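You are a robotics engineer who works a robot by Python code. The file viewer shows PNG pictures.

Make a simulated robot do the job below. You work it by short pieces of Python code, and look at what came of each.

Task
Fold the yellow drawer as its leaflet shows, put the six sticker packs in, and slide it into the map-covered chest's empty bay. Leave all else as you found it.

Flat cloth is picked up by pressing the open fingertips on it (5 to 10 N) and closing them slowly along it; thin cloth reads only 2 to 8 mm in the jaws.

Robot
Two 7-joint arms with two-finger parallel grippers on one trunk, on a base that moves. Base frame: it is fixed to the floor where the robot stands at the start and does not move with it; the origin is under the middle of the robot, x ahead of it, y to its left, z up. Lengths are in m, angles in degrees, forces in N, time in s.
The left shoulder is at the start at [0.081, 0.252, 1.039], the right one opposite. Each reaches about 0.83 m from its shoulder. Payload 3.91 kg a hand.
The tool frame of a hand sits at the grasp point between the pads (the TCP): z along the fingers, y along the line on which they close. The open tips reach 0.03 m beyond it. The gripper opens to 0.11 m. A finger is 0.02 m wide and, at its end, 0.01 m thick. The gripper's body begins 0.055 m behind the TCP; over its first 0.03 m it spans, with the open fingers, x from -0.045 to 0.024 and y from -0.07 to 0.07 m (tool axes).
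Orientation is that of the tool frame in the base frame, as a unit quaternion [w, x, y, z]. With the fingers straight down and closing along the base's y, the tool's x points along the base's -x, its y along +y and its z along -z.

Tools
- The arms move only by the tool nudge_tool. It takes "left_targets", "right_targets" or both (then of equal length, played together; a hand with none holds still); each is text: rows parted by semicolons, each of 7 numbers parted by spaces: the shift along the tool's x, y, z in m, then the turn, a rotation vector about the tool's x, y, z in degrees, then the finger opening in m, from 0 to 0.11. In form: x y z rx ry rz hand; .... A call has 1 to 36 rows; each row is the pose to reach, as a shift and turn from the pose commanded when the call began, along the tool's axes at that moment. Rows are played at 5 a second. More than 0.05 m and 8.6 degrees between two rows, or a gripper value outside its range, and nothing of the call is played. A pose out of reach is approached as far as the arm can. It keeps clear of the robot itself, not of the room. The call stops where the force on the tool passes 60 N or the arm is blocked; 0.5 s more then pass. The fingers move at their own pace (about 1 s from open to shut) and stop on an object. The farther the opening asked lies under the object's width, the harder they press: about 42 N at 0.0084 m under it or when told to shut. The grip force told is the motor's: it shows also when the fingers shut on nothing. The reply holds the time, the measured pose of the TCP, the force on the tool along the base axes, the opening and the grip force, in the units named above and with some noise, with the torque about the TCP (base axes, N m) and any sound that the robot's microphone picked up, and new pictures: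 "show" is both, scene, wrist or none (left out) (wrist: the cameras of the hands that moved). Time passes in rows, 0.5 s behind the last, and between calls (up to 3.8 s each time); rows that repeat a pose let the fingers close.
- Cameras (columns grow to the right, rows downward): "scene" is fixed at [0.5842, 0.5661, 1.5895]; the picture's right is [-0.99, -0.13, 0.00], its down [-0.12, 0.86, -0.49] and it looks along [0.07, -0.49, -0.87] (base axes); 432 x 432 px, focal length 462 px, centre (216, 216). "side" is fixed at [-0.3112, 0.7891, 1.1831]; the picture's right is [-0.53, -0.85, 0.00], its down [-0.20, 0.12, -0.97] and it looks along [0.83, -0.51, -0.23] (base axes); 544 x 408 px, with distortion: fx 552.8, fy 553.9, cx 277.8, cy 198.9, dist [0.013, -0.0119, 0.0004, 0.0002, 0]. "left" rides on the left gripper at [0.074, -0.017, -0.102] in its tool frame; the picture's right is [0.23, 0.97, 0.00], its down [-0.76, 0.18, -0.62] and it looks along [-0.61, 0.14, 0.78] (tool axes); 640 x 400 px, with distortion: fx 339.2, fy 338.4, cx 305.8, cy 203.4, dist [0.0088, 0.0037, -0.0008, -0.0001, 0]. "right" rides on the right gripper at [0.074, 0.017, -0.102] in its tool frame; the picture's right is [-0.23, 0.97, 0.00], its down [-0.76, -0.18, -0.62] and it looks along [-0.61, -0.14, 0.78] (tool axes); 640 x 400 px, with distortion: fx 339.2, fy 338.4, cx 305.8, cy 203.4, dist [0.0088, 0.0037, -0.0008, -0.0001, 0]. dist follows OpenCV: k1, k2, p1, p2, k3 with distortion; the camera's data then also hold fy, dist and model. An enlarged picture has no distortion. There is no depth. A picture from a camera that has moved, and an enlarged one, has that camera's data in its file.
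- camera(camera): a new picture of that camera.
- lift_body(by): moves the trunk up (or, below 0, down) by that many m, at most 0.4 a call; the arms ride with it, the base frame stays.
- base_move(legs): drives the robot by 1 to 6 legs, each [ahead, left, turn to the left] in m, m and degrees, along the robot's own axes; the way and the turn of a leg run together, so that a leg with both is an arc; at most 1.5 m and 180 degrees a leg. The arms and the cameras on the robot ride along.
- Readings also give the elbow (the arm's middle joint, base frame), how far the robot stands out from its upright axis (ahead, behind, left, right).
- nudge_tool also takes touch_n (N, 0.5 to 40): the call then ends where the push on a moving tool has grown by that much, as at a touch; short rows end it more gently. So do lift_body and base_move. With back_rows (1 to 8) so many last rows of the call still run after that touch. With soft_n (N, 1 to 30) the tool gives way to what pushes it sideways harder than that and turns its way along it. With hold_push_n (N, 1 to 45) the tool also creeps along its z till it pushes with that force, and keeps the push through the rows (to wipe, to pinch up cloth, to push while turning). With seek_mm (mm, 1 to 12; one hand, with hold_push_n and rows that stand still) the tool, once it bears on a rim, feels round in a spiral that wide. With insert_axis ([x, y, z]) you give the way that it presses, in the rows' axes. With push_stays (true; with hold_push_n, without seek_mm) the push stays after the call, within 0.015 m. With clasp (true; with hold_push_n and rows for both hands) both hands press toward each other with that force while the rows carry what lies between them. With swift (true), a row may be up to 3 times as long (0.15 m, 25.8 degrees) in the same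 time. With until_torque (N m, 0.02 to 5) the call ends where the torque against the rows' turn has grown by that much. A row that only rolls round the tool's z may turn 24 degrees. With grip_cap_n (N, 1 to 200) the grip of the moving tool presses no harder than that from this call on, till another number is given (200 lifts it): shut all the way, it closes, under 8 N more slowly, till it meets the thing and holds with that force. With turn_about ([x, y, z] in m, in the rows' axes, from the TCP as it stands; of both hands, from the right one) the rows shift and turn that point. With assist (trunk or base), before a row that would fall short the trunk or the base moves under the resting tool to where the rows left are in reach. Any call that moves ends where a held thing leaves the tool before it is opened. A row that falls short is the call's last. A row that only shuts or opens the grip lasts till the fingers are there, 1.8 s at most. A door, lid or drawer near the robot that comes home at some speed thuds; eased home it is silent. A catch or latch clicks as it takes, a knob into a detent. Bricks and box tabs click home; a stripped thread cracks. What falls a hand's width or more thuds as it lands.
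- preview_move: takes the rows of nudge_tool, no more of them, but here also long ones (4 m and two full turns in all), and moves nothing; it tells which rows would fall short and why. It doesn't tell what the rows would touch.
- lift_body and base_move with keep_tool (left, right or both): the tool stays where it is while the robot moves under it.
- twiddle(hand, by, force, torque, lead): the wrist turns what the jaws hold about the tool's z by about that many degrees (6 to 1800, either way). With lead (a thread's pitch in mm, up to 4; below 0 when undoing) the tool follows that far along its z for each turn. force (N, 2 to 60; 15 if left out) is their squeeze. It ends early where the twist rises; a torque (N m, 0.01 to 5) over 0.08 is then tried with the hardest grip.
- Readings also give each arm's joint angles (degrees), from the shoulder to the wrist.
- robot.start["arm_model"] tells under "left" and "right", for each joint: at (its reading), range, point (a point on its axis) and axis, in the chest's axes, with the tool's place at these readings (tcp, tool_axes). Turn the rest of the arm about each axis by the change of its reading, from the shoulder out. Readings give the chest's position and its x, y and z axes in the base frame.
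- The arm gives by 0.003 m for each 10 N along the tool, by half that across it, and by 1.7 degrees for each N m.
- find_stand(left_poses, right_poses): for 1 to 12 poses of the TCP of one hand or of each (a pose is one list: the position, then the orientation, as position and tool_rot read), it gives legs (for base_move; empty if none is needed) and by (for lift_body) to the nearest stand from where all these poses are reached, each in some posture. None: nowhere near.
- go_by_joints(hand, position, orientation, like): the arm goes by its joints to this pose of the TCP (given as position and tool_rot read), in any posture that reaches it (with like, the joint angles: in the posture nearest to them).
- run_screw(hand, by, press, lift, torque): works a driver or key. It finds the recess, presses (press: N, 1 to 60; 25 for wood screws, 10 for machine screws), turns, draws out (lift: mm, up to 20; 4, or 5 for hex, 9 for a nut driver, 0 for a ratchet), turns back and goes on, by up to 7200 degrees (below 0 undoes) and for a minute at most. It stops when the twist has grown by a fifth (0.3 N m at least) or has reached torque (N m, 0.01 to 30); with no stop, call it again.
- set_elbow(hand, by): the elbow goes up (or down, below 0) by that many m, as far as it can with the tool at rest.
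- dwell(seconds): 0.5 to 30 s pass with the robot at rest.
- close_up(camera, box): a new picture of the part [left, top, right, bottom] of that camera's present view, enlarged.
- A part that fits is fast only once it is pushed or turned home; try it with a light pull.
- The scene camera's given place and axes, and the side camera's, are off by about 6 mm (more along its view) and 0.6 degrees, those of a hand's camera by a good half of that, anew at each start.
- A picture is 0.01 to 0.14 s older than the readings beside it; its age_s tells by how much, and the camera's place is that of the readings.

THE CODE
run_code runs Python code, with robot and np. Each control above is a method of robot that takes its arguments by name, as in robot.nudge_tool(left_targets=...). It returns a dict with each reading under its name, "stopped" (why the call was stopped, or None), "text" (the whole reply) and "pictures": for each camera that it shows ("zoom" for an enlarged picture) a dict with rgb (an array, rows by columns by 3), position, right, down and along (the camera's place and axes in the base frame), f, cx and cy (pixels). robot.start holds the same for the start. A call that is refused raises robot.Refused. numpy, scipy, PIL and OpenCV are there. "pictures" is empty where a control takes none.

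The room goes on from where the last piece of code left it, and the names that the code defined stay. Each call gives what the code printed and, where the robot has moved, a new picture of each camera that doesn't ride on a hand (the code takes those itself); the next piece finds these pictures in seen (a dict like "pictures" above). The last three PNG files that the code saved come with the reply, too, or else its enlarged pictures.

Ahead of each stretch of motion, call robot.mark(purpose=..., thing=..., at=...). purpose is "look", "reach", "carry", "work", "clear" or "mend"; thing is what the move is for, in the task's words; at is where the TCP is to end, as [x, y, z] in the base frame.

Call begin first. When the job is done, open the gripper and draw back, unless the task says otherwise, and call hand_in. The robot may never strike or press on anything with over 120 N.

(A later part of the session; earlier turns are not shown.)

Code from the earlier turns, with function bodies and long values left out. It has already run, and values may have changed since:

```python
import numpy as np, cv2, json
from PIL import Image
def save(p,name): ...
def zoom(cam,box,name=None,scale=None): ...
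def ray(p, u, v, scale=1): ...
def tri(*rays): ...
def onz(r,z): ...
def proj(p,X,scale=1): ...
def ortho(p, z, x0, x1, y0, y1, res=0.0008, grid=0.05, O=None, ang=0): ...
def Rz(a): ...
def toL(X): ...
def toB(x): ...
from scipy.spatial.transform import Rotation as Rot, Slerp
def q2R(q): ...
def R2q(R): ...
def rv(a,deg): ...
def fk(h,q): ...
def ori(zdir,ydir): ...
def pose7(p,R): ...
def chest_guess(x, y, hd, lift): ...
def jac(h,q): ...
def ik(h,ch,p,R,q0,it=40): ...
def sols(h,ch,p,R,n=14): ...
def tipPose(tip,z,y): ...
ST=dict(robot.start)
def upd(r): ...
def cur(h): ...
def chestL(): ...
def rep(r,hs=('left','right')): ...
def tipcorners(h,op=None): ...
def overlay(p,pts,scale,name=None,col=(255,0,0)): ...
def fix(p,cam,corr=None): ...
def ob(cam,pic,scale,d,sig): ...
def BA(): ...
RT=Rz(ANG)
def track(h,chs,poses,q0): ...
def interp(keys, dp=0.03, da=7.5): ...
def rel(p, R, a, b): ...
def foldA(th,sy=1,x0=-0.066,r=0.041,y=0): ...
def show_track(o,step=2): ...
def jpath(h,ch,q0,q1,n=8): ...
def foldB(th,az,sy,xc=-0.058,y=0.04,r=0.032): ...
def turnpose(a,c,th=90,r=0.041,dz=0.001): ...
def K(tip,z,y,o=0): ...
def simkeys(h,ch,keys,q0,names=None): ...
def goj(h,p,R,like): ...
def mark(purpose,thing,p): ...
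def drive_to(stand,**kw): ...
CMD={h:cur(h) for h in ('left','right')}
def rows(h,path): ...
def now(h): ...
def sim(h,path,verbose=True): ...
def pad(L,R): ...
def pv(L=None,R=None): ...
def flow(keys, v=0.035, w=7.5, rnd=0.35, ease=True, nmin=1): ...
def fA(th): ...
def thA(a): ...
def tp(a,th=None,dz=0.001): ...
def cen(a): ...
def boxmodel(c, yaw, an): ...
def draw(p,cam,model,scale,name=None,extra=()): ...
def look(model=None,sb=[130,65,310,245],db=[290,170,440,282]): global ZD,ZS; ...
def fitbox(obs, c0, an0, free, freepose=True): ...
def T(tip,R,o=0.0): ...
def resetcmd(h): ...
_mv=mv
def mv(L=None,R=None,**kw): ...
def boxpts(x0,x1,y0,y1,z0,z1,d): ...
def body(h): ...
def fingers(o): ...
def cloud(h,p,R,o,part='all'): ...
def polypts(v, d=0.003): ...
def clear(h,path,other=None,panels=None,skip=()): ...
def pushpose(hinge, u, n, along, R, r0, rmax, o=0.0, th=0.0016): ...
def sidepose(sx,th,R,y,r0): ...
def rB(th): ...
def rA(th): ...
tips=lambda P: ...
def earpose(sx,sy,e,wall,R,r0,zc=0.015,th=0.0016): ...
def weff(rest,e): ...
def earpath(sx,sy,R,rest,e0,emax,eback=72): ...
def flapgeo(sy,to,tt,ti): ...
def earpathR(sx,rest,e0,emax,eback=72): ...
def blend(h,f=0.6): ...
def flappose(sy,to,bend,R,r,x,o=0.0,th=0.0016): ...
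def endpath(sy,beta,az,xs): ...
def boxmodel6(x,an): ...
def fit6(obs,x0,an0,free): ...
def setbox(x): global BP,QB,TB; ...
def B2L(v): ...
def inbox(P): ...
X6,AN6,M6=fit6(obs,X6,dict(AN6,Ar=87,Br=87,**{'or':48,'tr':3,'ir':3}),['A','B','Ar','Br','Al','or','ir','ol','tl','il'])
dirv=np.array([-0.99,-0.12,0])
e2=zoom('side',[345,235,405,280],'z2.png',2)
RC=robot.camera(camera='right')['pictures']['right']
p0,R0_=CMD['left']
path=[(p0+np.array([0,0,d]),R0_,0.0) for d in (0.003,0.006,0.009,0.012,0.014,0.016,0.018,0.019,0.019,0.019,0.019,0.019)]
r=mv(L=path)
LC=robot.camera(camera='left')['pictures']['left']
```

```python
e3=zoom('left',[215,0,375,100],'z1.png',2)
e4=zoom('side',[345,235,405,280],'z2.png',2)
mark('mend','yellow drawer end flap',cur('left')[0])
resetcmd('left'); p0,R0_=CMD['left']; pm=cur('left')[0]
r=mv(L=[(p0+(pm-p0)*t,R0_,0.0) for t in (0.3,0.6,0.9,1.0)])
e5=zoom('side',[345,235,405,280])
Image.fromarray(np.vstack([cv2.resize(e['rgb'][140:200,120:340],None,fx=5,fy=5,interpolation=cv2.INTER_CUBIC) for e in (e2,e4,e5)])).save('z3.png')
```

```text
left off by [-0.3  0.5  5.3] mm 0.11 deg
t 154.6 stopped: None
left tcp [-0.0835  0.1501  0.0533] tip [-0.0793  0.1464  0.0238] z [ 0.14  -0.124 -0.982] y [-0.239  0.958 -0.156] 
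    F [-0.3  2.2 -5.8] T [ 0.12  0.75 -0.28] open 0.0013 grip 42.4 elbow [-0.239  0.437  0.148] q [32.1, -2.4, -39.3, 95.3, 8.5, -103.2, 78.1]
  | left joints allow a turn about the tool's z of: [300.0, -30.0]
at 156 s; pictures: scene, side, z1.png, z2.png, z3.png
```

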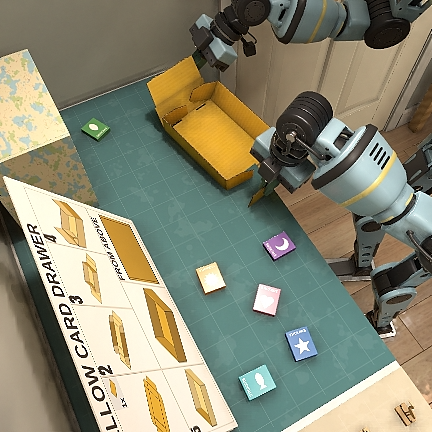

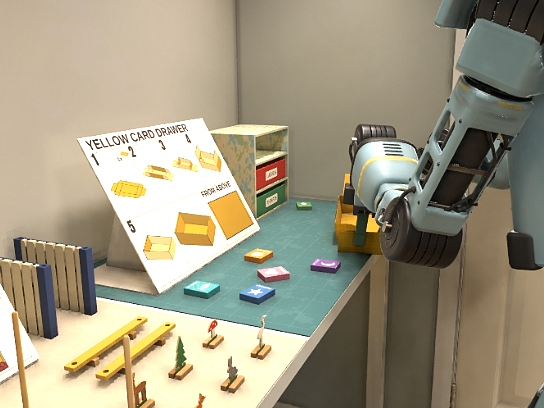

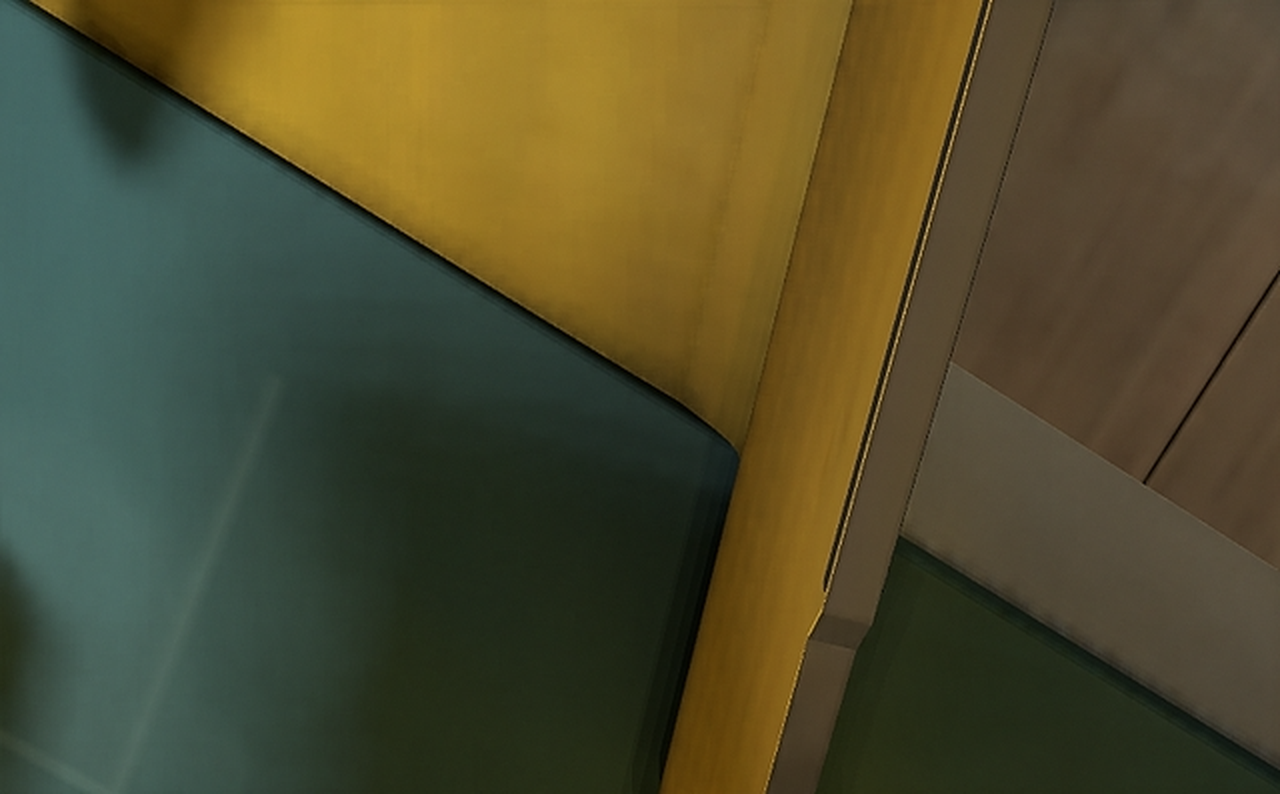

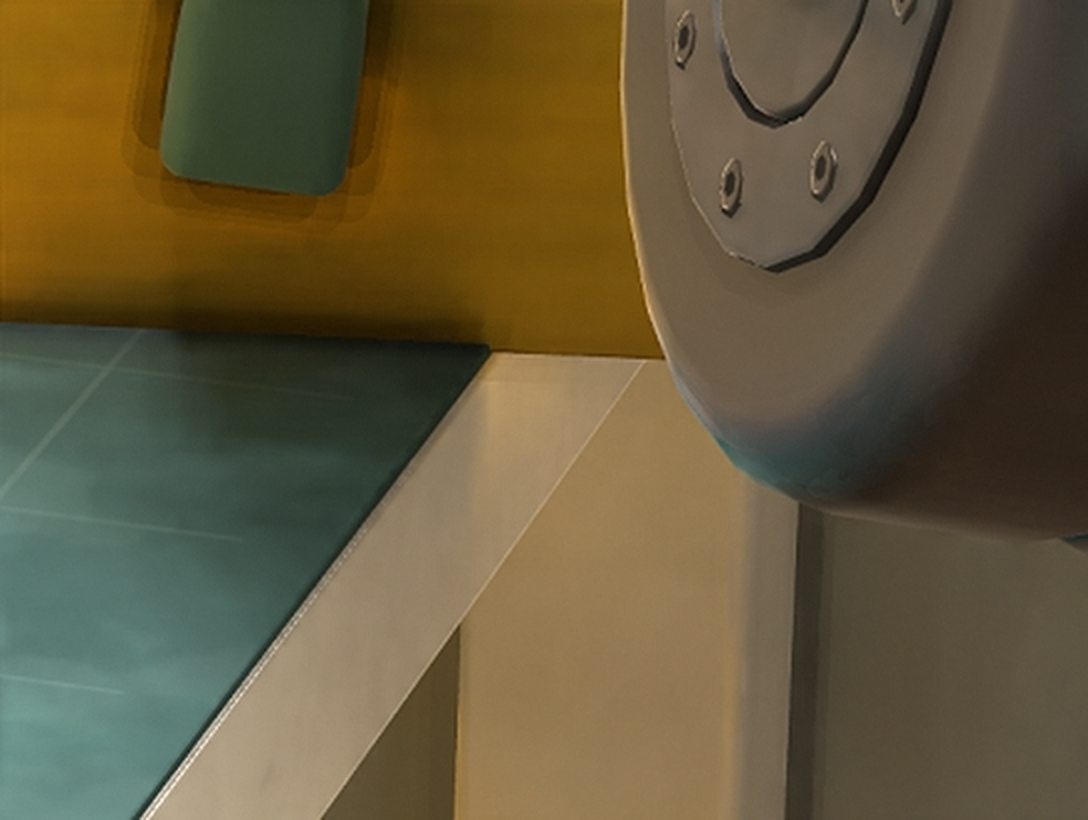

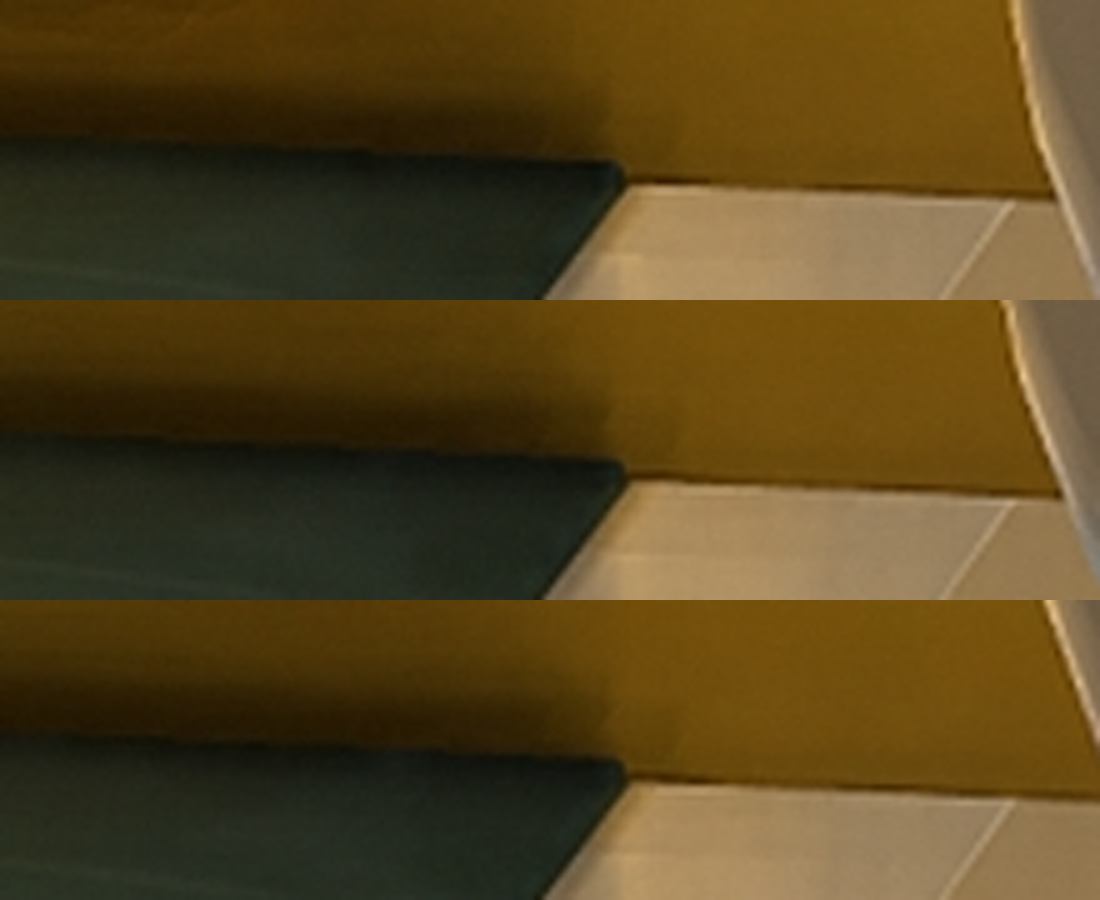

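```python
resetcmd('left')
ZS=zoom('scene',[145,65,315,235]); 
obs=[('scene',ZS,2.3,'A',2,(102,306)),('scene',ZS,2.3,'A',1,(477,672)),('scene',ZS,2.3,'A',0,(478,736)),('scene',ZS,2.3,'B',2,(428,93)),('scene',ZS,2.3,'B',3,(379,200)),('scene',ZS,2.3,'slot-1-1',(0,3),(299,263)),('scene',ZS,2.3,'slot-1-1',(1,2),(353,227)),('scene',ZS,2.3,'slot1-1',(0,3),(216,323)),('scene',ZS,2.3,'ir',1,(8,108)),('scene',ZS,2.3,'or',1,(59,254)),('scene',ZS,2.3,'or',2,(334,74)),('scene',ZS,2.3,'Ar',3,(243,238)),('scene',ZS,2.3,'Br',3,(280,151))]
_f=fit6
m=boxmodel6(X6,AN6); sh=np.mean([onz(ray(fix(ZS,'scene'),*o[5],2.3),toB(m[o[3]][list(o[4])].mean(0) if isinstance(o[4],tuple) else m[o[3]][o[4]])[2])-toB(m[o[3]][list(o[4])].mean(0) if isinstance(o[4],tuple) else m[o[3]][o[4]]) for o in obs[:8]],0)@RT
print(sh); X6[:2]+=sh[:2]; setbox(X6); M6=boxmodel6(X6,AN6); draw(ZS,'scene',M6,2.3,'z1.png')
def wallgrip(sx,ang,y,r,lean=0.0,ysign=-1):
    t=np.radians(ang); u=QB@np.array([sx*np.cos(t),0,np.sin(t)]); n=QB@np.array([-sx*np.sin(t),0,np.cos(t)]); ey=QB[:,1]
    R=ori(-u+lean*ey,n*np.sign(n[0])*ysign); return B2L([sx*0.0655,y,0.0014])+u*r-n*0.0008,R,u,n
g,RG,u,n=wallgrip(-1,68,-0.055,0.014,lean=0.22)
sl=Slerp([0,1],Rot.from_matrix([CMD['right'][1],RG])); blend('right')
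pathR=flow([now('right'),T([-0.10,-0.197,0.06],sl(0.08).as_matrix()),T([-0.145,-0.17,0.095],sl(0.45).as_matrix(),0.01),T(g+u*0.075+[0,-0.015,0],sl(0.92).as_matrix(),0.03),T(g+u*0.045-QB[:,1]*0.01,RG,0.03),T(g,RG,0.024)],v=0.03,w=8,rnd=0.3)
c=clear('right',pathR,panels=M6); ok=pv(R=pathR)
def about(pose,pt,axis,deg):
    Q=rv(axis,deg); return (pt+Q@(pose[0]-pt),Q@pose[1],0.0)
hinge=B2L([0,0.1005,0.0008]); tilt=[about(pathR[-1],hinge,QB[:,0],-a) for a in np.arange(2,27,2)]
print(tips(tilt)[-1]); _c=CMD['right']; CMD['right']=pathR[-1][:2]; clear('right',tilt); CMD['right']=_c; pv(R=pathR+tilt)
```

```text
[-0.0019 -0.0013  0.    ]
clearance {'hand': 0.147, 'table': 0.019, 'wall': -0.001, 'base': 0.015, 'B': 0.011, 'Br': 0.025, 'or': 0.017, 'tr': 0.015, 'ir': 0.004}
sim right 17 rows; end q [ 34.  35. -32.  99.  51. -79. -98.] maxerr 0.0003 elbow y min -0.184 wrist y min -0.200 end elbow [-0.49 -0.16  0.2 ]
preview: every row is in reach
[-0.1233 -0.0564  0.0895]
clearance {'hand': 0.081, 'table': 0.026, 'wall': 0.049}
sim right 30 rows; end q [ 37.  34. -44. 119.  23. -94. -84.] maxerr 0.0003 elbow y min -0.184 wrist y min -0.200 end elbow [-0.48 -0.16  0.2 ]
preview: every row is in reach
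at 161 s; pictures: scene, side, z1.png
```

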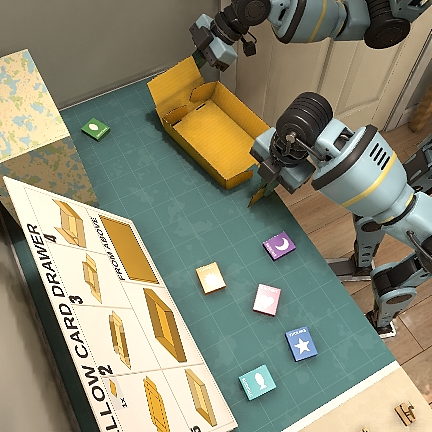

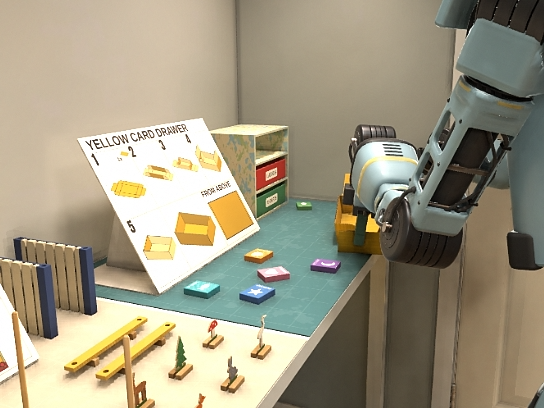

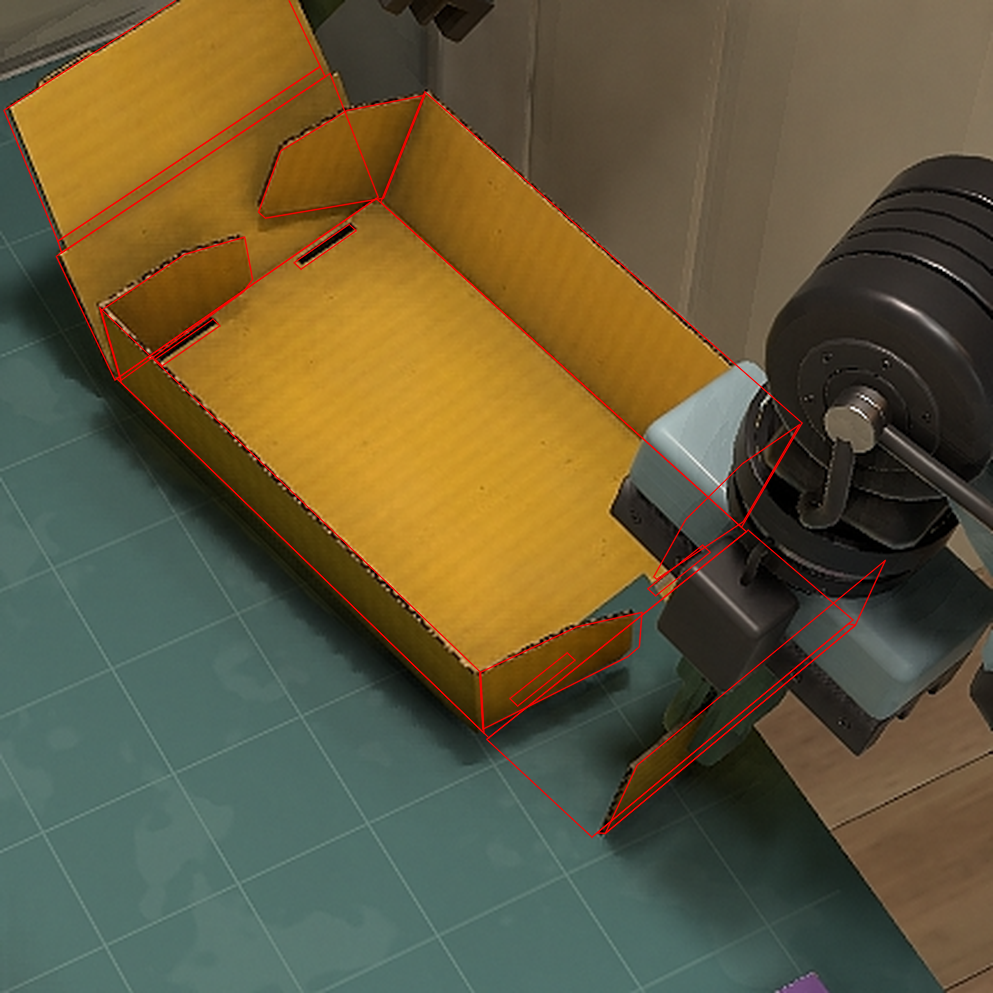

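```python
g,RG,u,n=wallgrip(-1,68,-0.045,0.014,lean=0.0)
Rmid=ori([0.6,-0.12,-0.8],[0,1,0]); sl=Slerp([0,1],Rot.from_matrix([Rmid,RG]))
pathR=flow([now('right'),T([-0.115,-0.192,0.06],Rmid),T([-0.16,-0.14,0.088],sl(0.12).as_matrix(),0.01),T(g+u*0.075+[-0.004,-0.012,0],sl(0.7).as_matrix(),0.03),T(g+u*0.05,RG,0.03),T(g,RG,0.024)],v=0.03,w=8,rnd=0.3)
c=clear('right',pathR,panels=M6); o=sim('right',pathR)
tilt=[about(pathR[-1],hinge,QB[:,0],-a) for a in np.arange(2,27,2)]
_c=CMD['right']; CMD['right']=pathR[-1][:2]; c2=clear('right',tilt); CMD['right']=_c; ok=pv(R=pathR+tilt)
if ok and c['wall']>0.015 and min(c['B'],c['Br'],c['ir'])>0.002 and min(x[2][3][1] for x in o)>-0.165 and c2['hand']>0.02:
    mark('mend','yellow drawer side wall',pathR[-1][0])
    r=mv(R=pathR+[(pathR[-1][0],pathR[-1][1],0.0)]*2)
    r=mv(R=tilt,touch_n=30); rep(r,('left',))
    ZS=zoom('scene',[145,65,315,235],'z1.png',2.3); LC=robot.camera(camera='left')['pictures']['left']; overlay(LC,[],2,'z3.png');
```

```text
clearance {'hand': 0.118, 'table': 0.022, 'wall': 0.02, 'base': 0.017, 'B': 0.011, 'Br': 0.029, 'or': 0.016, 'tr': 0.014, 'ir': 0.003}
sim right 19 rows; end q [ 32.  34. -37. 107.  34. -80. -87.] maxerr 0.0000 elbow y min -0.167 wrist y min -0.165 end elbow [-0.5  -0.15  0.19]
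clearance {'hand': 0.053, 'table': 0.025, 'wall': 0.09}
sim right 32 rows; end q [ 35.  31. -51. 120.   4. -97. -80.] maxerr 0.0003 elbow y min -0.167 wrist y min -0.165 end elbow [-0.48 -0.14  0.18]
preview: every row is in reach
at 164 s; pictures: scene, side
```

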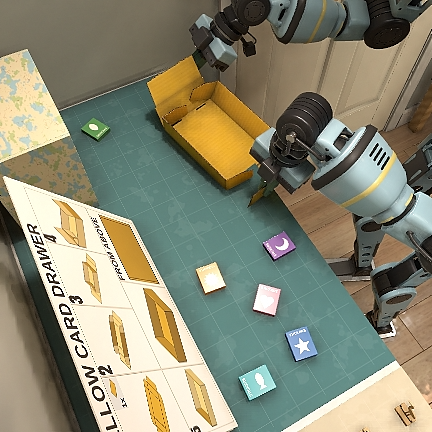

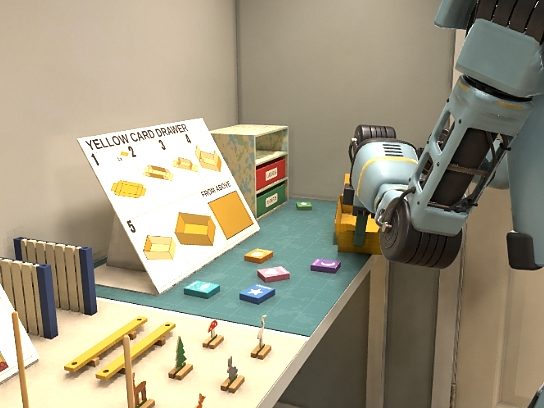

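```python
mark('mend','yellow drawer side wall',pathR[-1][0])
r=mv(R=pathR+[(pathR[-1][0],pathR[-1][1],0.0)]*2)
if r['stopped'] is None and ST['right_opening']<0.004:
    r=mv(R=tilt,touch_n=30); rep(r,('left',))
ZS=zoom('scene',[145,65,315,235],'z1.png',2.3); LC=robot.camera(camera='left')['pictures']['left']; overlay(LC,[],2,'z3.png');
```

```text
right off by [-0.5  0.2  1.3] mm 0.68 deg
t 170.4 stopped: None
right tcp [-0.1311 -0.0736  0.0531] tip [-0.12   -0.0733  0.0252] z [ 0.371  0.01  -0.929] y [-0.897 -0.256 -0.361] 
    F [-4.8 -2.8  0.3] T [ 0.02  0.21 -0.24] open 0.0012 grip 26.0 elbow [-0.497 -0.157  0.191] q [32.5, 34.8, -37.4, 106.8, 34.9, -80.5, -86.1]
  | right joints allow a turn about the tool's z of: [150.0, -150.0]
  (cmd reset to measured)
right off by [  8.8 -32.5 -46.9] mm 17.33 deg
t 172.4 stopped: stopped in row 7 (right hand): the force on the tool changed by as much as was asked; the commanded pose now lies on the row's line, as far along as the tool got
right tcp [-0.131  -0.0694  0.0613] tip [-0.1196 -0.0739  0.0339] z [ 0.378 -0.151 -0.913] y [-0.901 -0.287 -0.326] 
    F [  5.6  -6.  -11.3] T [ 0.44  0.1  -0.34] open 0.0013 grip 25.9 elbow [-0.488 -0.147  0.183] q [33.1, 33.1, -41.2, 110.4, 23.3, -86.3, -82.0]
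  | right joints allow a turn about the tool's z of: [140.0, -150.0]
  | stopped in row 7 (right hand): the force on the tool changed by as much as was asked; the commanded pose now lies on the row's line, as far along as the tool got
t 172.4 stopped: stopped in row 7 (right hand): the force on the tool changed by as much as was asked; the commanded pose now lies on the row's line, as far along as the tool got
left tcp [-0.0809  0.1489  0.0511] tip [-0.0765  0.1455  0.0216] z [ 0.148 -0.114 -0.982] y [-0.233  0.961 -0.147] 
    F [-7.1  0.3  0.4] T [ 0.18 -0.07 -0.17] open 0.0012 grip 42.3 elbow [-0.239  0.434  0.147] q [32.2, -2.2, -39.7, 95.0, 7.9, -103.2, 77.9]
  | right joints allow a turn about the tool's z of: [140.0, -150.0]
  | stopped in row 7 (right hand): the force on the tool changed by as much as was asked; the commanded pose now lies on the row's line, as far along as the tool got
at 172 s; pictures: scene, side, z1.png, z3.png
```

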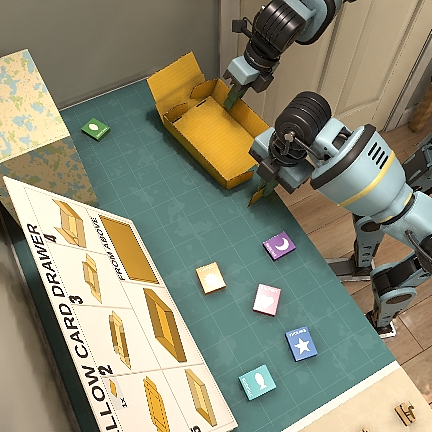

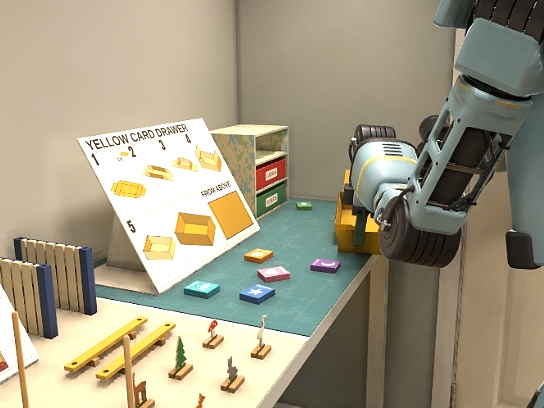

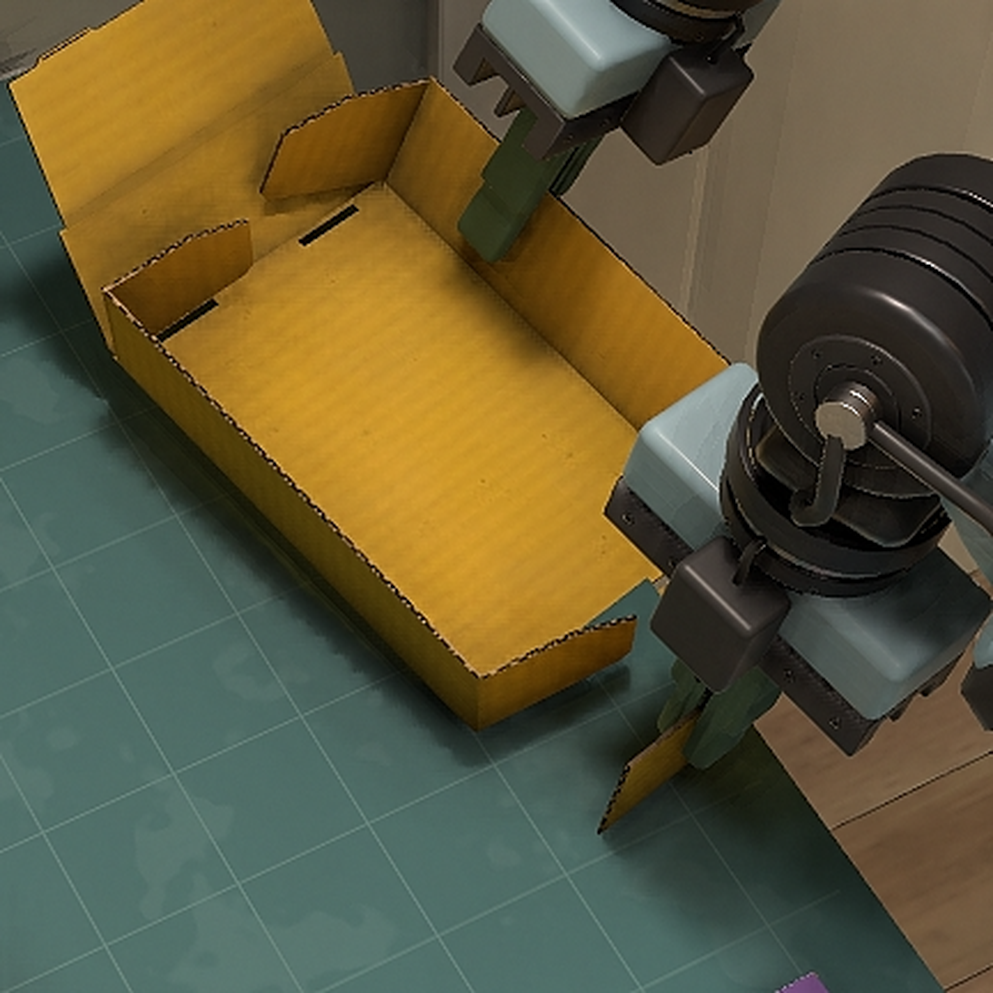

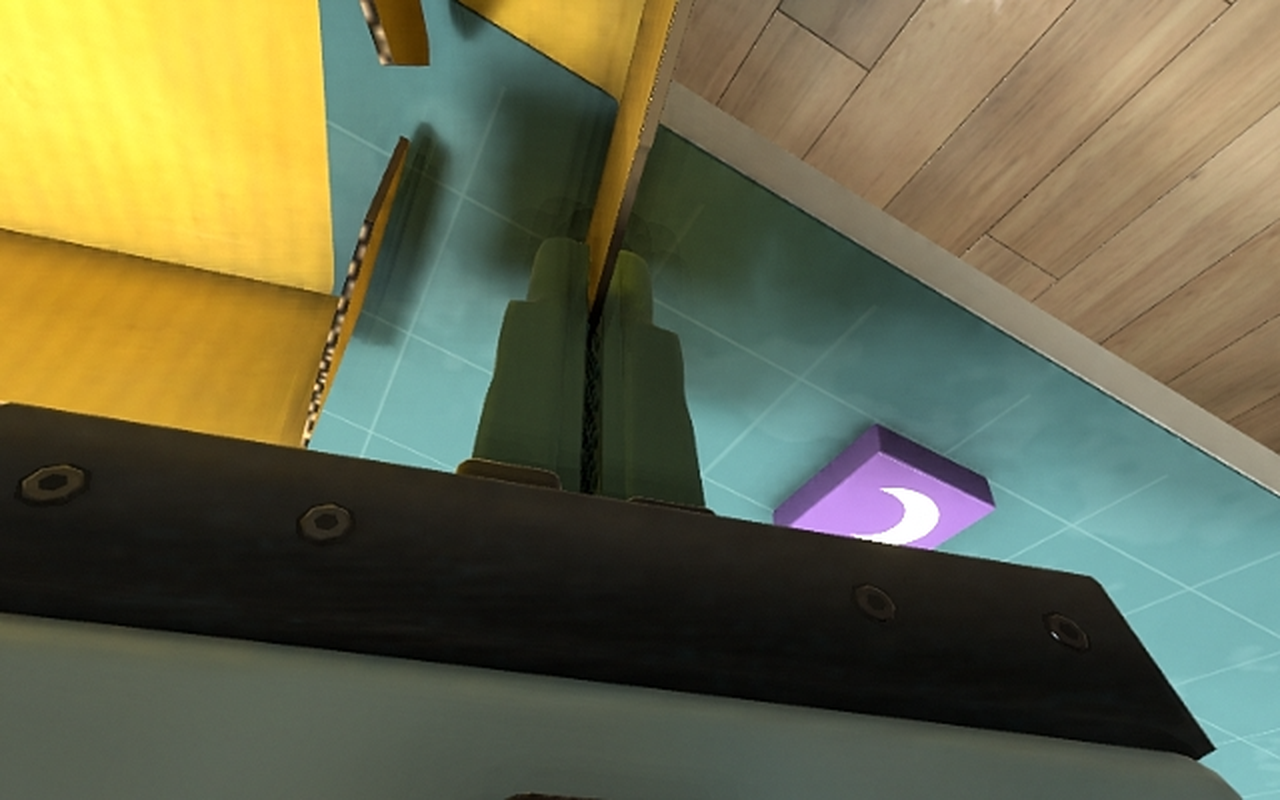

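```python
r=upd(robot.dwell(seconds=1.0)); rep(r); resetcmd('left'); resetcmd('right')
def feat():
    z=zoom('scene',[145,65,315,235]); return z
F0=feat()
pl,Rl=CMD['left']; pr,Rr=CMD['right']; prm=cur('right')[0]
dv=np.array([-0.995,-0.1,0]); drop=(prm-pr)+np.array([0,-0.001,-0.007])
N=36
sL=np.r_[np.linspace(0.002,0.010,5),0.010+0.00015*np.arange(1,N-4)]
sR=np.r_[np.linspace(0.0005,0.002,5),0.002+0.00015*np.arange(1,N-4)]
PL=[(pl+dv*s,Rl,0.0) for s in sL]; PR=[(pr+dv*s+drop*min(1,(i+1)/4),Rr,0.0) for i,s in enumerate(sR)]
mark('mend','yellow drawer end flap',PL[-1][0])
r=_mv(L=PL,R=PR,grip_cap_n=200)
if r['stopped'] is None: CMD['left']=PL[-1][:2]; CMD['right']=PR[-1][:2]
F1_=feat()
def shift(a,b,box):
    x0,y0,x1,y1=box; A=cv2.cvtColor(a['rgb'],cv2.COLOR_RGB2GRAY).astype(np.float32); B=cv2.cvtColor(b['rgb'],cv2.COLOR_RGB2GRAY).astype(np.float32)
    res=cv2.matchTemplate(B,A[y0:y1,x0:x1],cv2.TM_CCOEFF_NORMED); _,mx,_,loc=cv2.minMaxLoc(res); return loc[0]-x0,loc[1]-y0,round(mx,2)
print('left far corner px',shift(F0,F1_,(195,282,225,325)))
Image.fromarray(np.hstack([F0['rgb'],F1_['rgb']])).resize((1296,648),Image.LANCZOS).save('z1.png')
```

```text
t 173.4 stopped: None
left tcp [-0.0809  0.149   0.0511] tip [-0.0765  0.1456  0.0216] z [ 0.146 -0.114 -0.983] y [-0.233  0.961 -0.146] 
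    F [-5.4  0.4  0.8] T [ 0.11 -0.08 -0.15] open 0.0012 grip 42.0 elbow [-0.239  0.434  0.147] q [32.2, -2.2, -39.7, 95.1, 7.9, -103.2, 77.9]
right tcp [-0.131  -0.0695  0.0611] tip [-0.1197 -0.074   0.0337] z [ 0.378 -0.151 -0.913] y [-0.901 -0.287 -0.326] 
    F [  4.6  -6.2 -11.5] T [ 0.38  0.07 -0.37] open 0.0013 grip 26.1 elbow [-0.488 -0.147  0.183] q [33.1, 33.1, -41.2, 110.4, 23.3, -86.2, -82.0]
  (cmd reset to measured)
left off by [12.1  0.2  1.4] mm 1.77 deg
right off by [ 6.  -2.1  1.2] mm 1.2 deg
t 180.7 stopped: None
left tcp [-0.0826  0.1477  0.0521] tip [-0.0773  0.1441  0.0228] z [ 0.176 -0.117 -0.977] y [-0.237  0.959 -0.157] 
    F [23.4 -0.8 -1.6] T [-0.17 -0.43 -0.26] open 0.0013 grip 42.0 elbow [-0.245  0.44   0.145] q [31.3, -2.1, -40.5, 96.5, 6.1, -102.8, 78.7]
right tcp [-0.1317 -0.0732  0.0553] tip [-0.1198 -0.0779  0.0281] z [ 0.395 -0.155 -0.906] y [-0.897 -0.279 -0.343] 
    F [ 5.8 -4.4 -0.7] T [ 0.52 -0.1  -0.6 ] open 0.0012 grip 41.9 elbow [-0.494 -0.153  0.184] q [31.9, 33.8, -41.1, 110.7, 22.4, -84.2, -81.3]
  | left joints allow a turn about the tool's z of: [310.0, -20.0]
  | right joints allow a turn about the tool's z of: [140.0, -150.0]
left far corner px (-2, -2, 0.98)
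at 181 s; pictures: scene, side, z1.png
```

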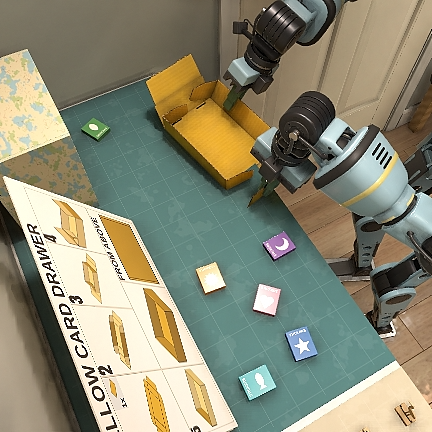

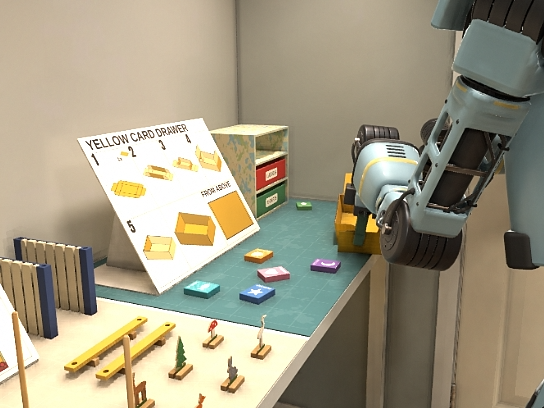

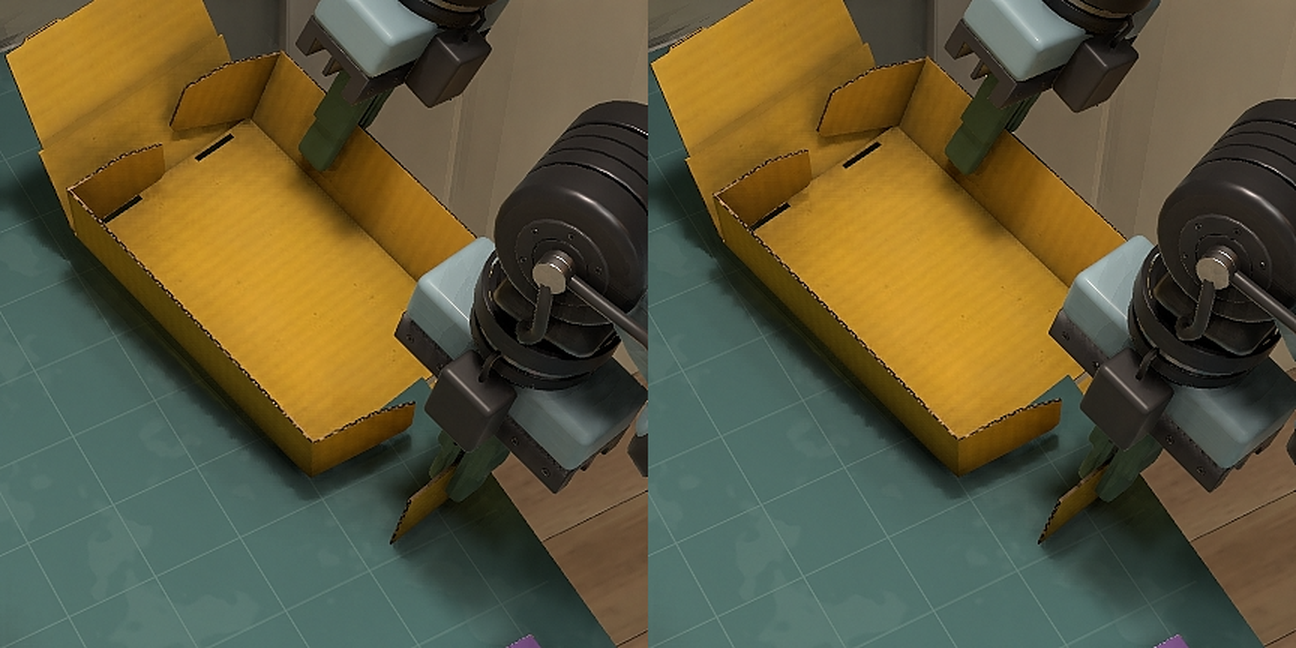

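```python
pr,Rr=CMD['right']
PR=[(pr+np.array([0,0,-d]),Rr,0.0) for d in (0.002,0.004,0.005)]
r=_mv(R=PR); CMD['right']=PR[-1][:2]
e6=zoom('side',[325,225,385,270]); F0=feat()
r=upd(robot.dwell(seconds=10)); rep(r)
e7=zoom('side',[325,225,385,270]); F1_=feat()
print('left far corner px',shift(F0,F1_,(195,282,225,325)),'inner wall',shift(F0,F1_,(250,335,285,370)))
Image.fromarray(np.hstack([e6['rgb'],e7['rgb']])).save('z1.png')
```

```text
right off by [ 5.  -1.6  4.3] mm 1.27 deg
t 181.8 stopped: None
right tcp [-0.1327 -0.0727  0.0534] tip [-0.1208 -0.0771  0.0262] z [ 0.395 -0.145 -0.907] y [-0.896 -0.278 -0.346] 
    F [ 5.7 -5.3  5.8] T [ 0.72 -0.13 -0.59] open 0.0013 grip 42.2 elbow [-0.497 -0.151  0.186] q [31.7, 33.9, -40.9, 110.3, 22.8, -83.5, -81.5]
  | right joints allow a turn about the tool's z of: [140.0, -150.0]
t 193.1 stopped: None
left tcp [-0.0858  0.15    0.0541] tip [-0.0806  0.1464  0.0248] z [ 0.173 -0.119 -0.978] y [-0.233  0.96  -0.158] 
    F [15.8  1.   2.9] T [ 0.06 -0.65 -0.21] open 0.0013 grip 42.4 elbow [-0.244  0.438  0.141] q [31.3, -2.2, -40.5, 96.5, 6.2, -103.0, 78.7]
right tcp [-0.133  -0.0724  0.053 ] tip [-0.121  -0.0771  0.0259] z [ 0.397 -0.155 -0.904] y [-0.895 -0.281 -0.345] 
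    F [ 5.3 -4.8  1.7] T [ 0.23 -0.23 -0.78] open 0.0015 grip 41.8 elbow [-0.496 -0.148  0.188] q [31.8, 33.7, -41.2, 110.2, 22.1, -83.9, -81.3]
left far corner px (0, 0, 0.98) inner wall (0, -1, 0.94)
at 194 s; pictures: scene, side, z1.png
```

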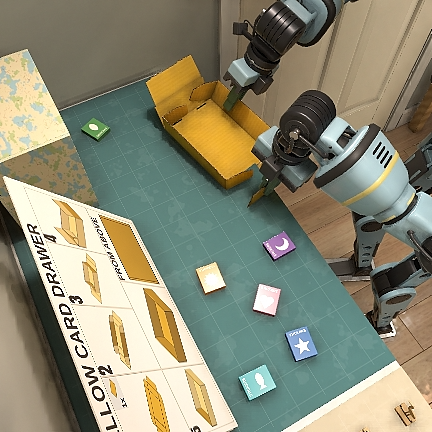

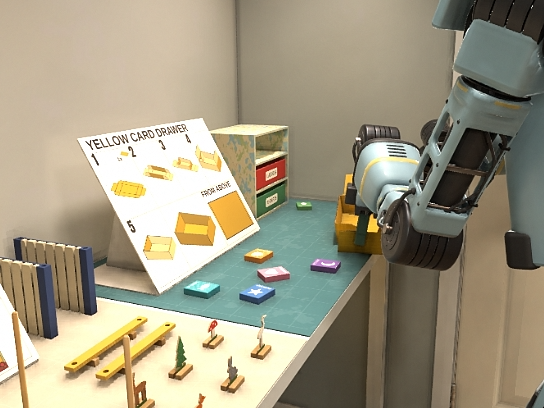

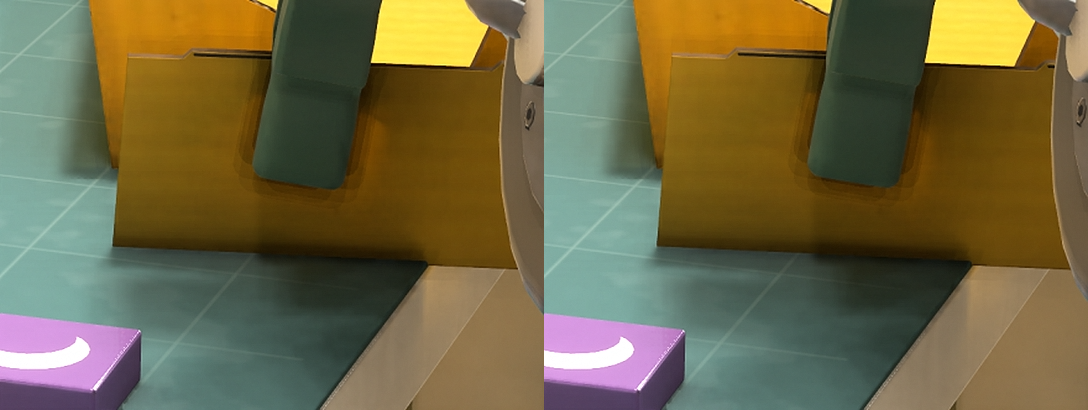

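```python
pm,Rm_=cur('left'); pl,Rl=CMD['left']
sl=Slerp([0,1],Rot.from_matrix([Rl,Rm_]))
PL=[(pl+(pm+[0.001,0,0.001]-pl)*t,sl(t).as_matrix(),0.0) for t in (0.35,0.7,1.0)]
pr,Rr=CMD['right']; prm,Rrm=cur('right')
base=(prm,Rrm,0.0)
PR=[(pr+(prm-pr)*0.6,Rr,0.0)]+[about(base,hinge,QB[:,0],-a) for a in [1,3,5.5,8,10.5,13,15,17,19,21,23,25,26,26]]
c=clear('right',PR)
mark('mend','yellow drawer side wall',PR[-1][0])
if c['hand']>0.02 and pv(L=PL,R=PR):
    r=mv(L=PL,R=PR)
ZS=zoom('scene',[145,55,325,235],'z1.png',2.3); LC=robot.camera(camera='left')['pictures']['left']; overlay(LC,[],2,'z3.png');
```

```text
clearance {'hand': 0.031, 'table': 0.022, 'wall': 0.103}
sim left 15 rows; end q [  31.   -2.  -41.   97.    6. -103.   79.] maxerr 0.0001 elbow y min 0.437 wrist y min 0.170 end elbow [-0.24  0.44  0.14]
sim right 15 rows; end q [  36.   29.  -56.  120.   -8. -101.  -78.] maxerr 0.0003 elbow y min -0.150 wrist y min -0.043 end elbow [-0.47 -0.13  0.18]
preview: every row is in reach
left off by [ 0.1 -0.9 -2.1] mm 0.48 deg
  (cmd reset to measured)
right off by [  4.2 -15.8 -17.2] mm 1.94 deg
t 197.6 stopped: None
left tcp [-0.0848  0.149   0.053 ] tip [-0.0797  0.1457  0.0236] z [ 0.169 -0.112 -0.979] y [-0.234  0.961 -0.15 ] 
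    F [-6.6  0.9 -4.4] T [ 0.22 -0.   -0.26] open 0.0015 grip 41.4 elbow [-0.242  0.439  0.142] q [31.2, -1.9, -40.5, 97.2, 6.4, -103.5, 78.6]
right tcp [-0.138  -0.0509  0.0912] tip [-0.1241 -0.0664  0.0696] z [ 0.463 -0.517 -0.72 ] y [-0.875 -0.399 -0.276] 
    F [ 18.2 -26.2 -42.9] T [ 0.76  0.22 -0.83] open 0.0025 grip 41.9 elbow [-0.474 -0.132  0.178] q [35.1, 29.5, -55.5, 117.0, -7.0, -99.0, -77.4]
  | left joints allow a turn about the tool's z of: [310.0, -20.0]
  | right joints allow a turn about the tool's z of: [130.0, -170.0]
at 198 s; pictures: scene, side, z1.png, z3.png
```

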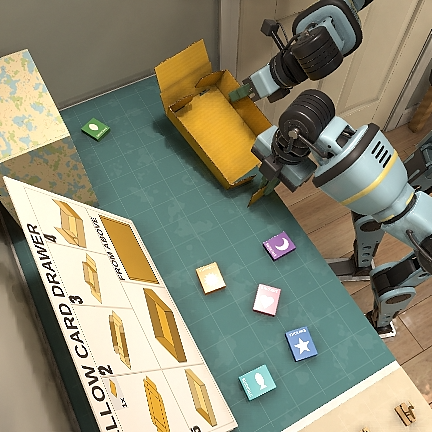

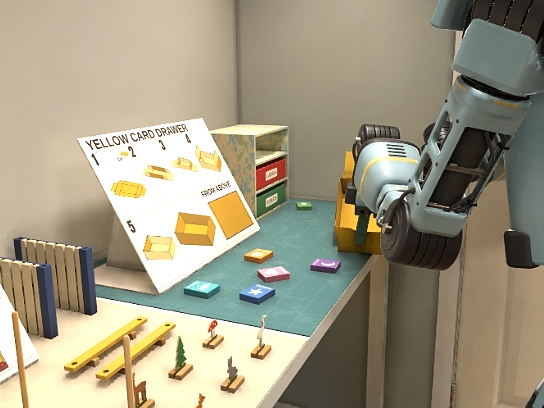

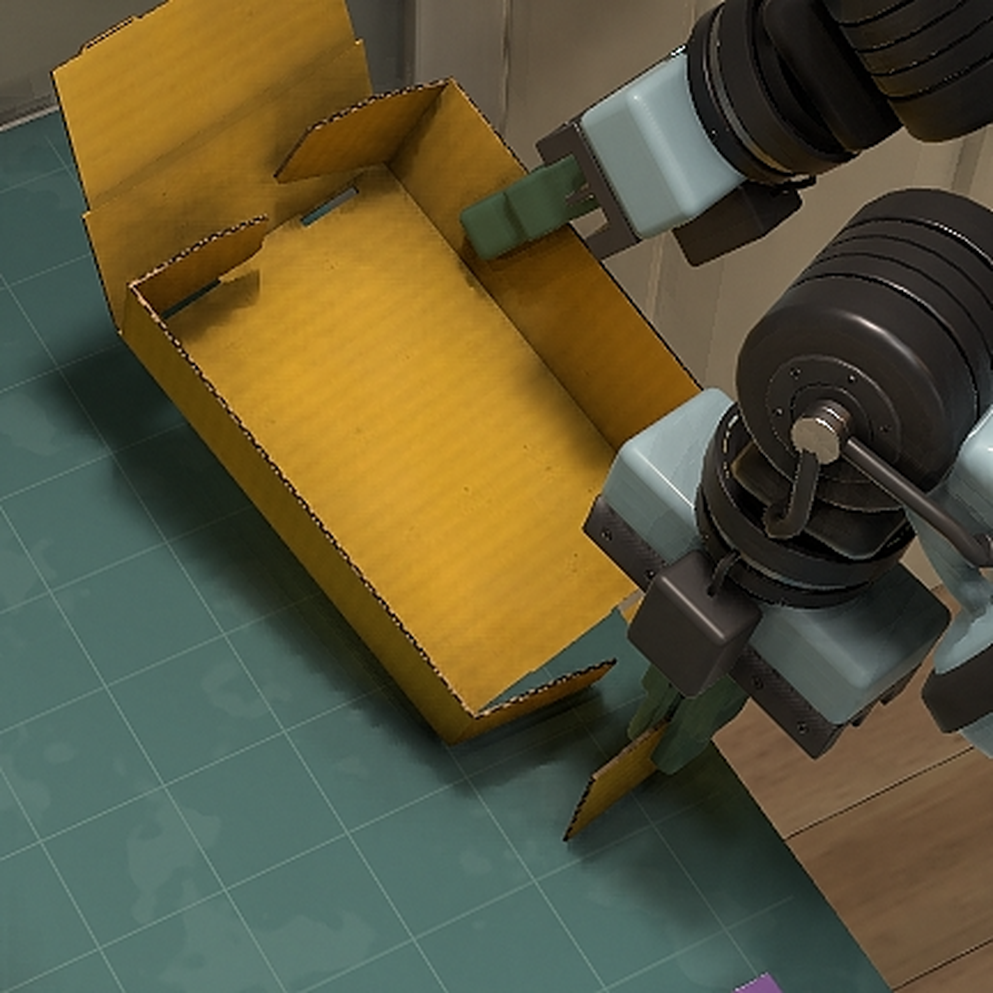

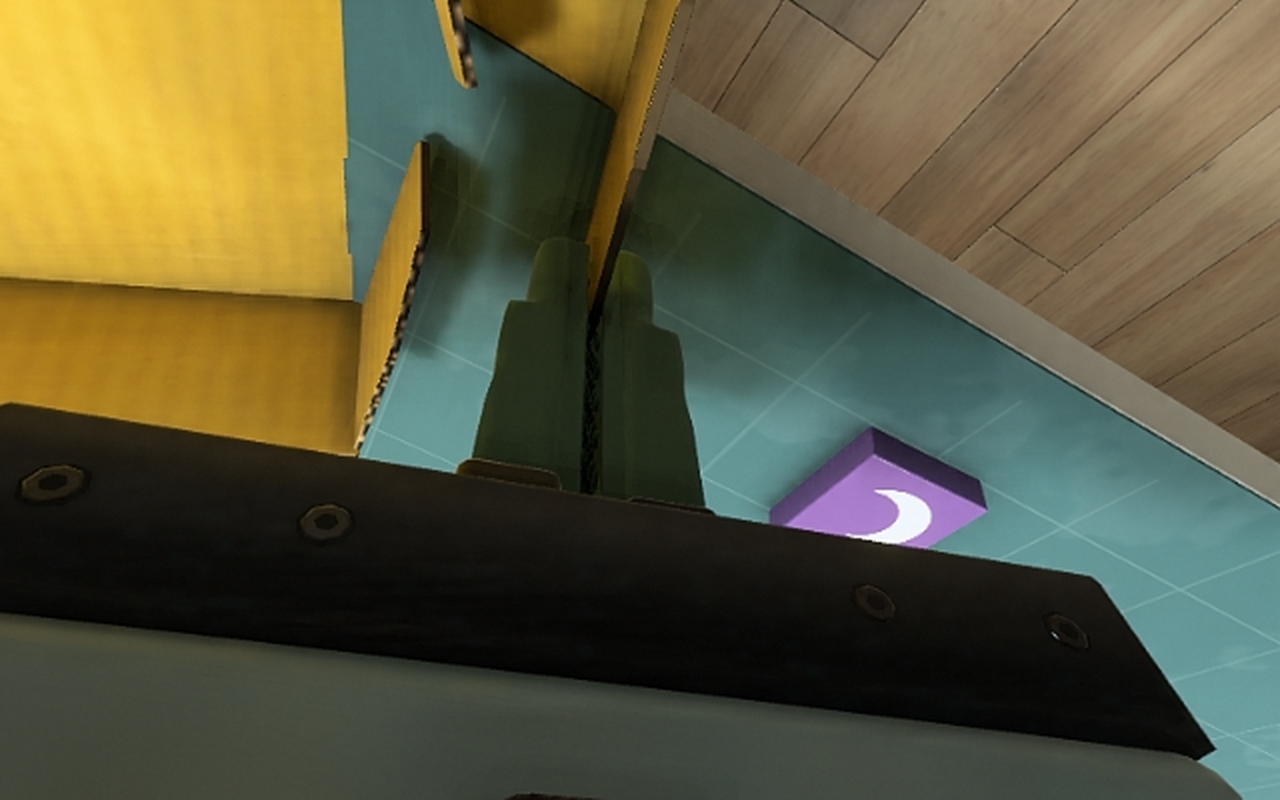

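```python
r=upd(robot.camera(camera='left')); PL=r['pictures']['left']; Image.fromarray(PL['rgb']).resize((1280,800),Image.LANCZOS).save('l.png')
ZS=zoom('scene',[130,65,310,245],'z1.png',2.3); ZD=zoom('side',[270,160,440,288],'z2.png',2)
rep(r)
```

```text
t None stopped: None
left tcp [-0.0848  0.149   0.053 ] tip [-0.0797  0.1457  0.0236] z [ 0.169 -0.112 -0.979] y [-0.234  0.961 -0.15 ] 
    F [-6.6  0.9 -4.4] T [ 0.22 -0.   -0.26] open 0.0015 grip 41.4 elbow [-0.242  0.439  0.142] q [31.2, -1.9, -40.5, 97.2, 6.4, -103.5, 78.6]
right tcp [-0.138  -0.0509  0.0912] tip [-0.1241 -0.0664  0.0696] z [ 0.463 -0.517 -0.72 ] y [-0.875 -0.399 -0.276] 
    F [ 18.2 -26.2 -42.9] T [ 0.76  0.22 -0.83] open 0.0025 grip 41.9 elbow [-0.474 -0.132  0.178] q [35.1, 29.5, -55.5, 117.0, -7.0, -99.0, -77.4]
  | taken
at 198 s; pictures: l.png, z1.png, z2.png
```

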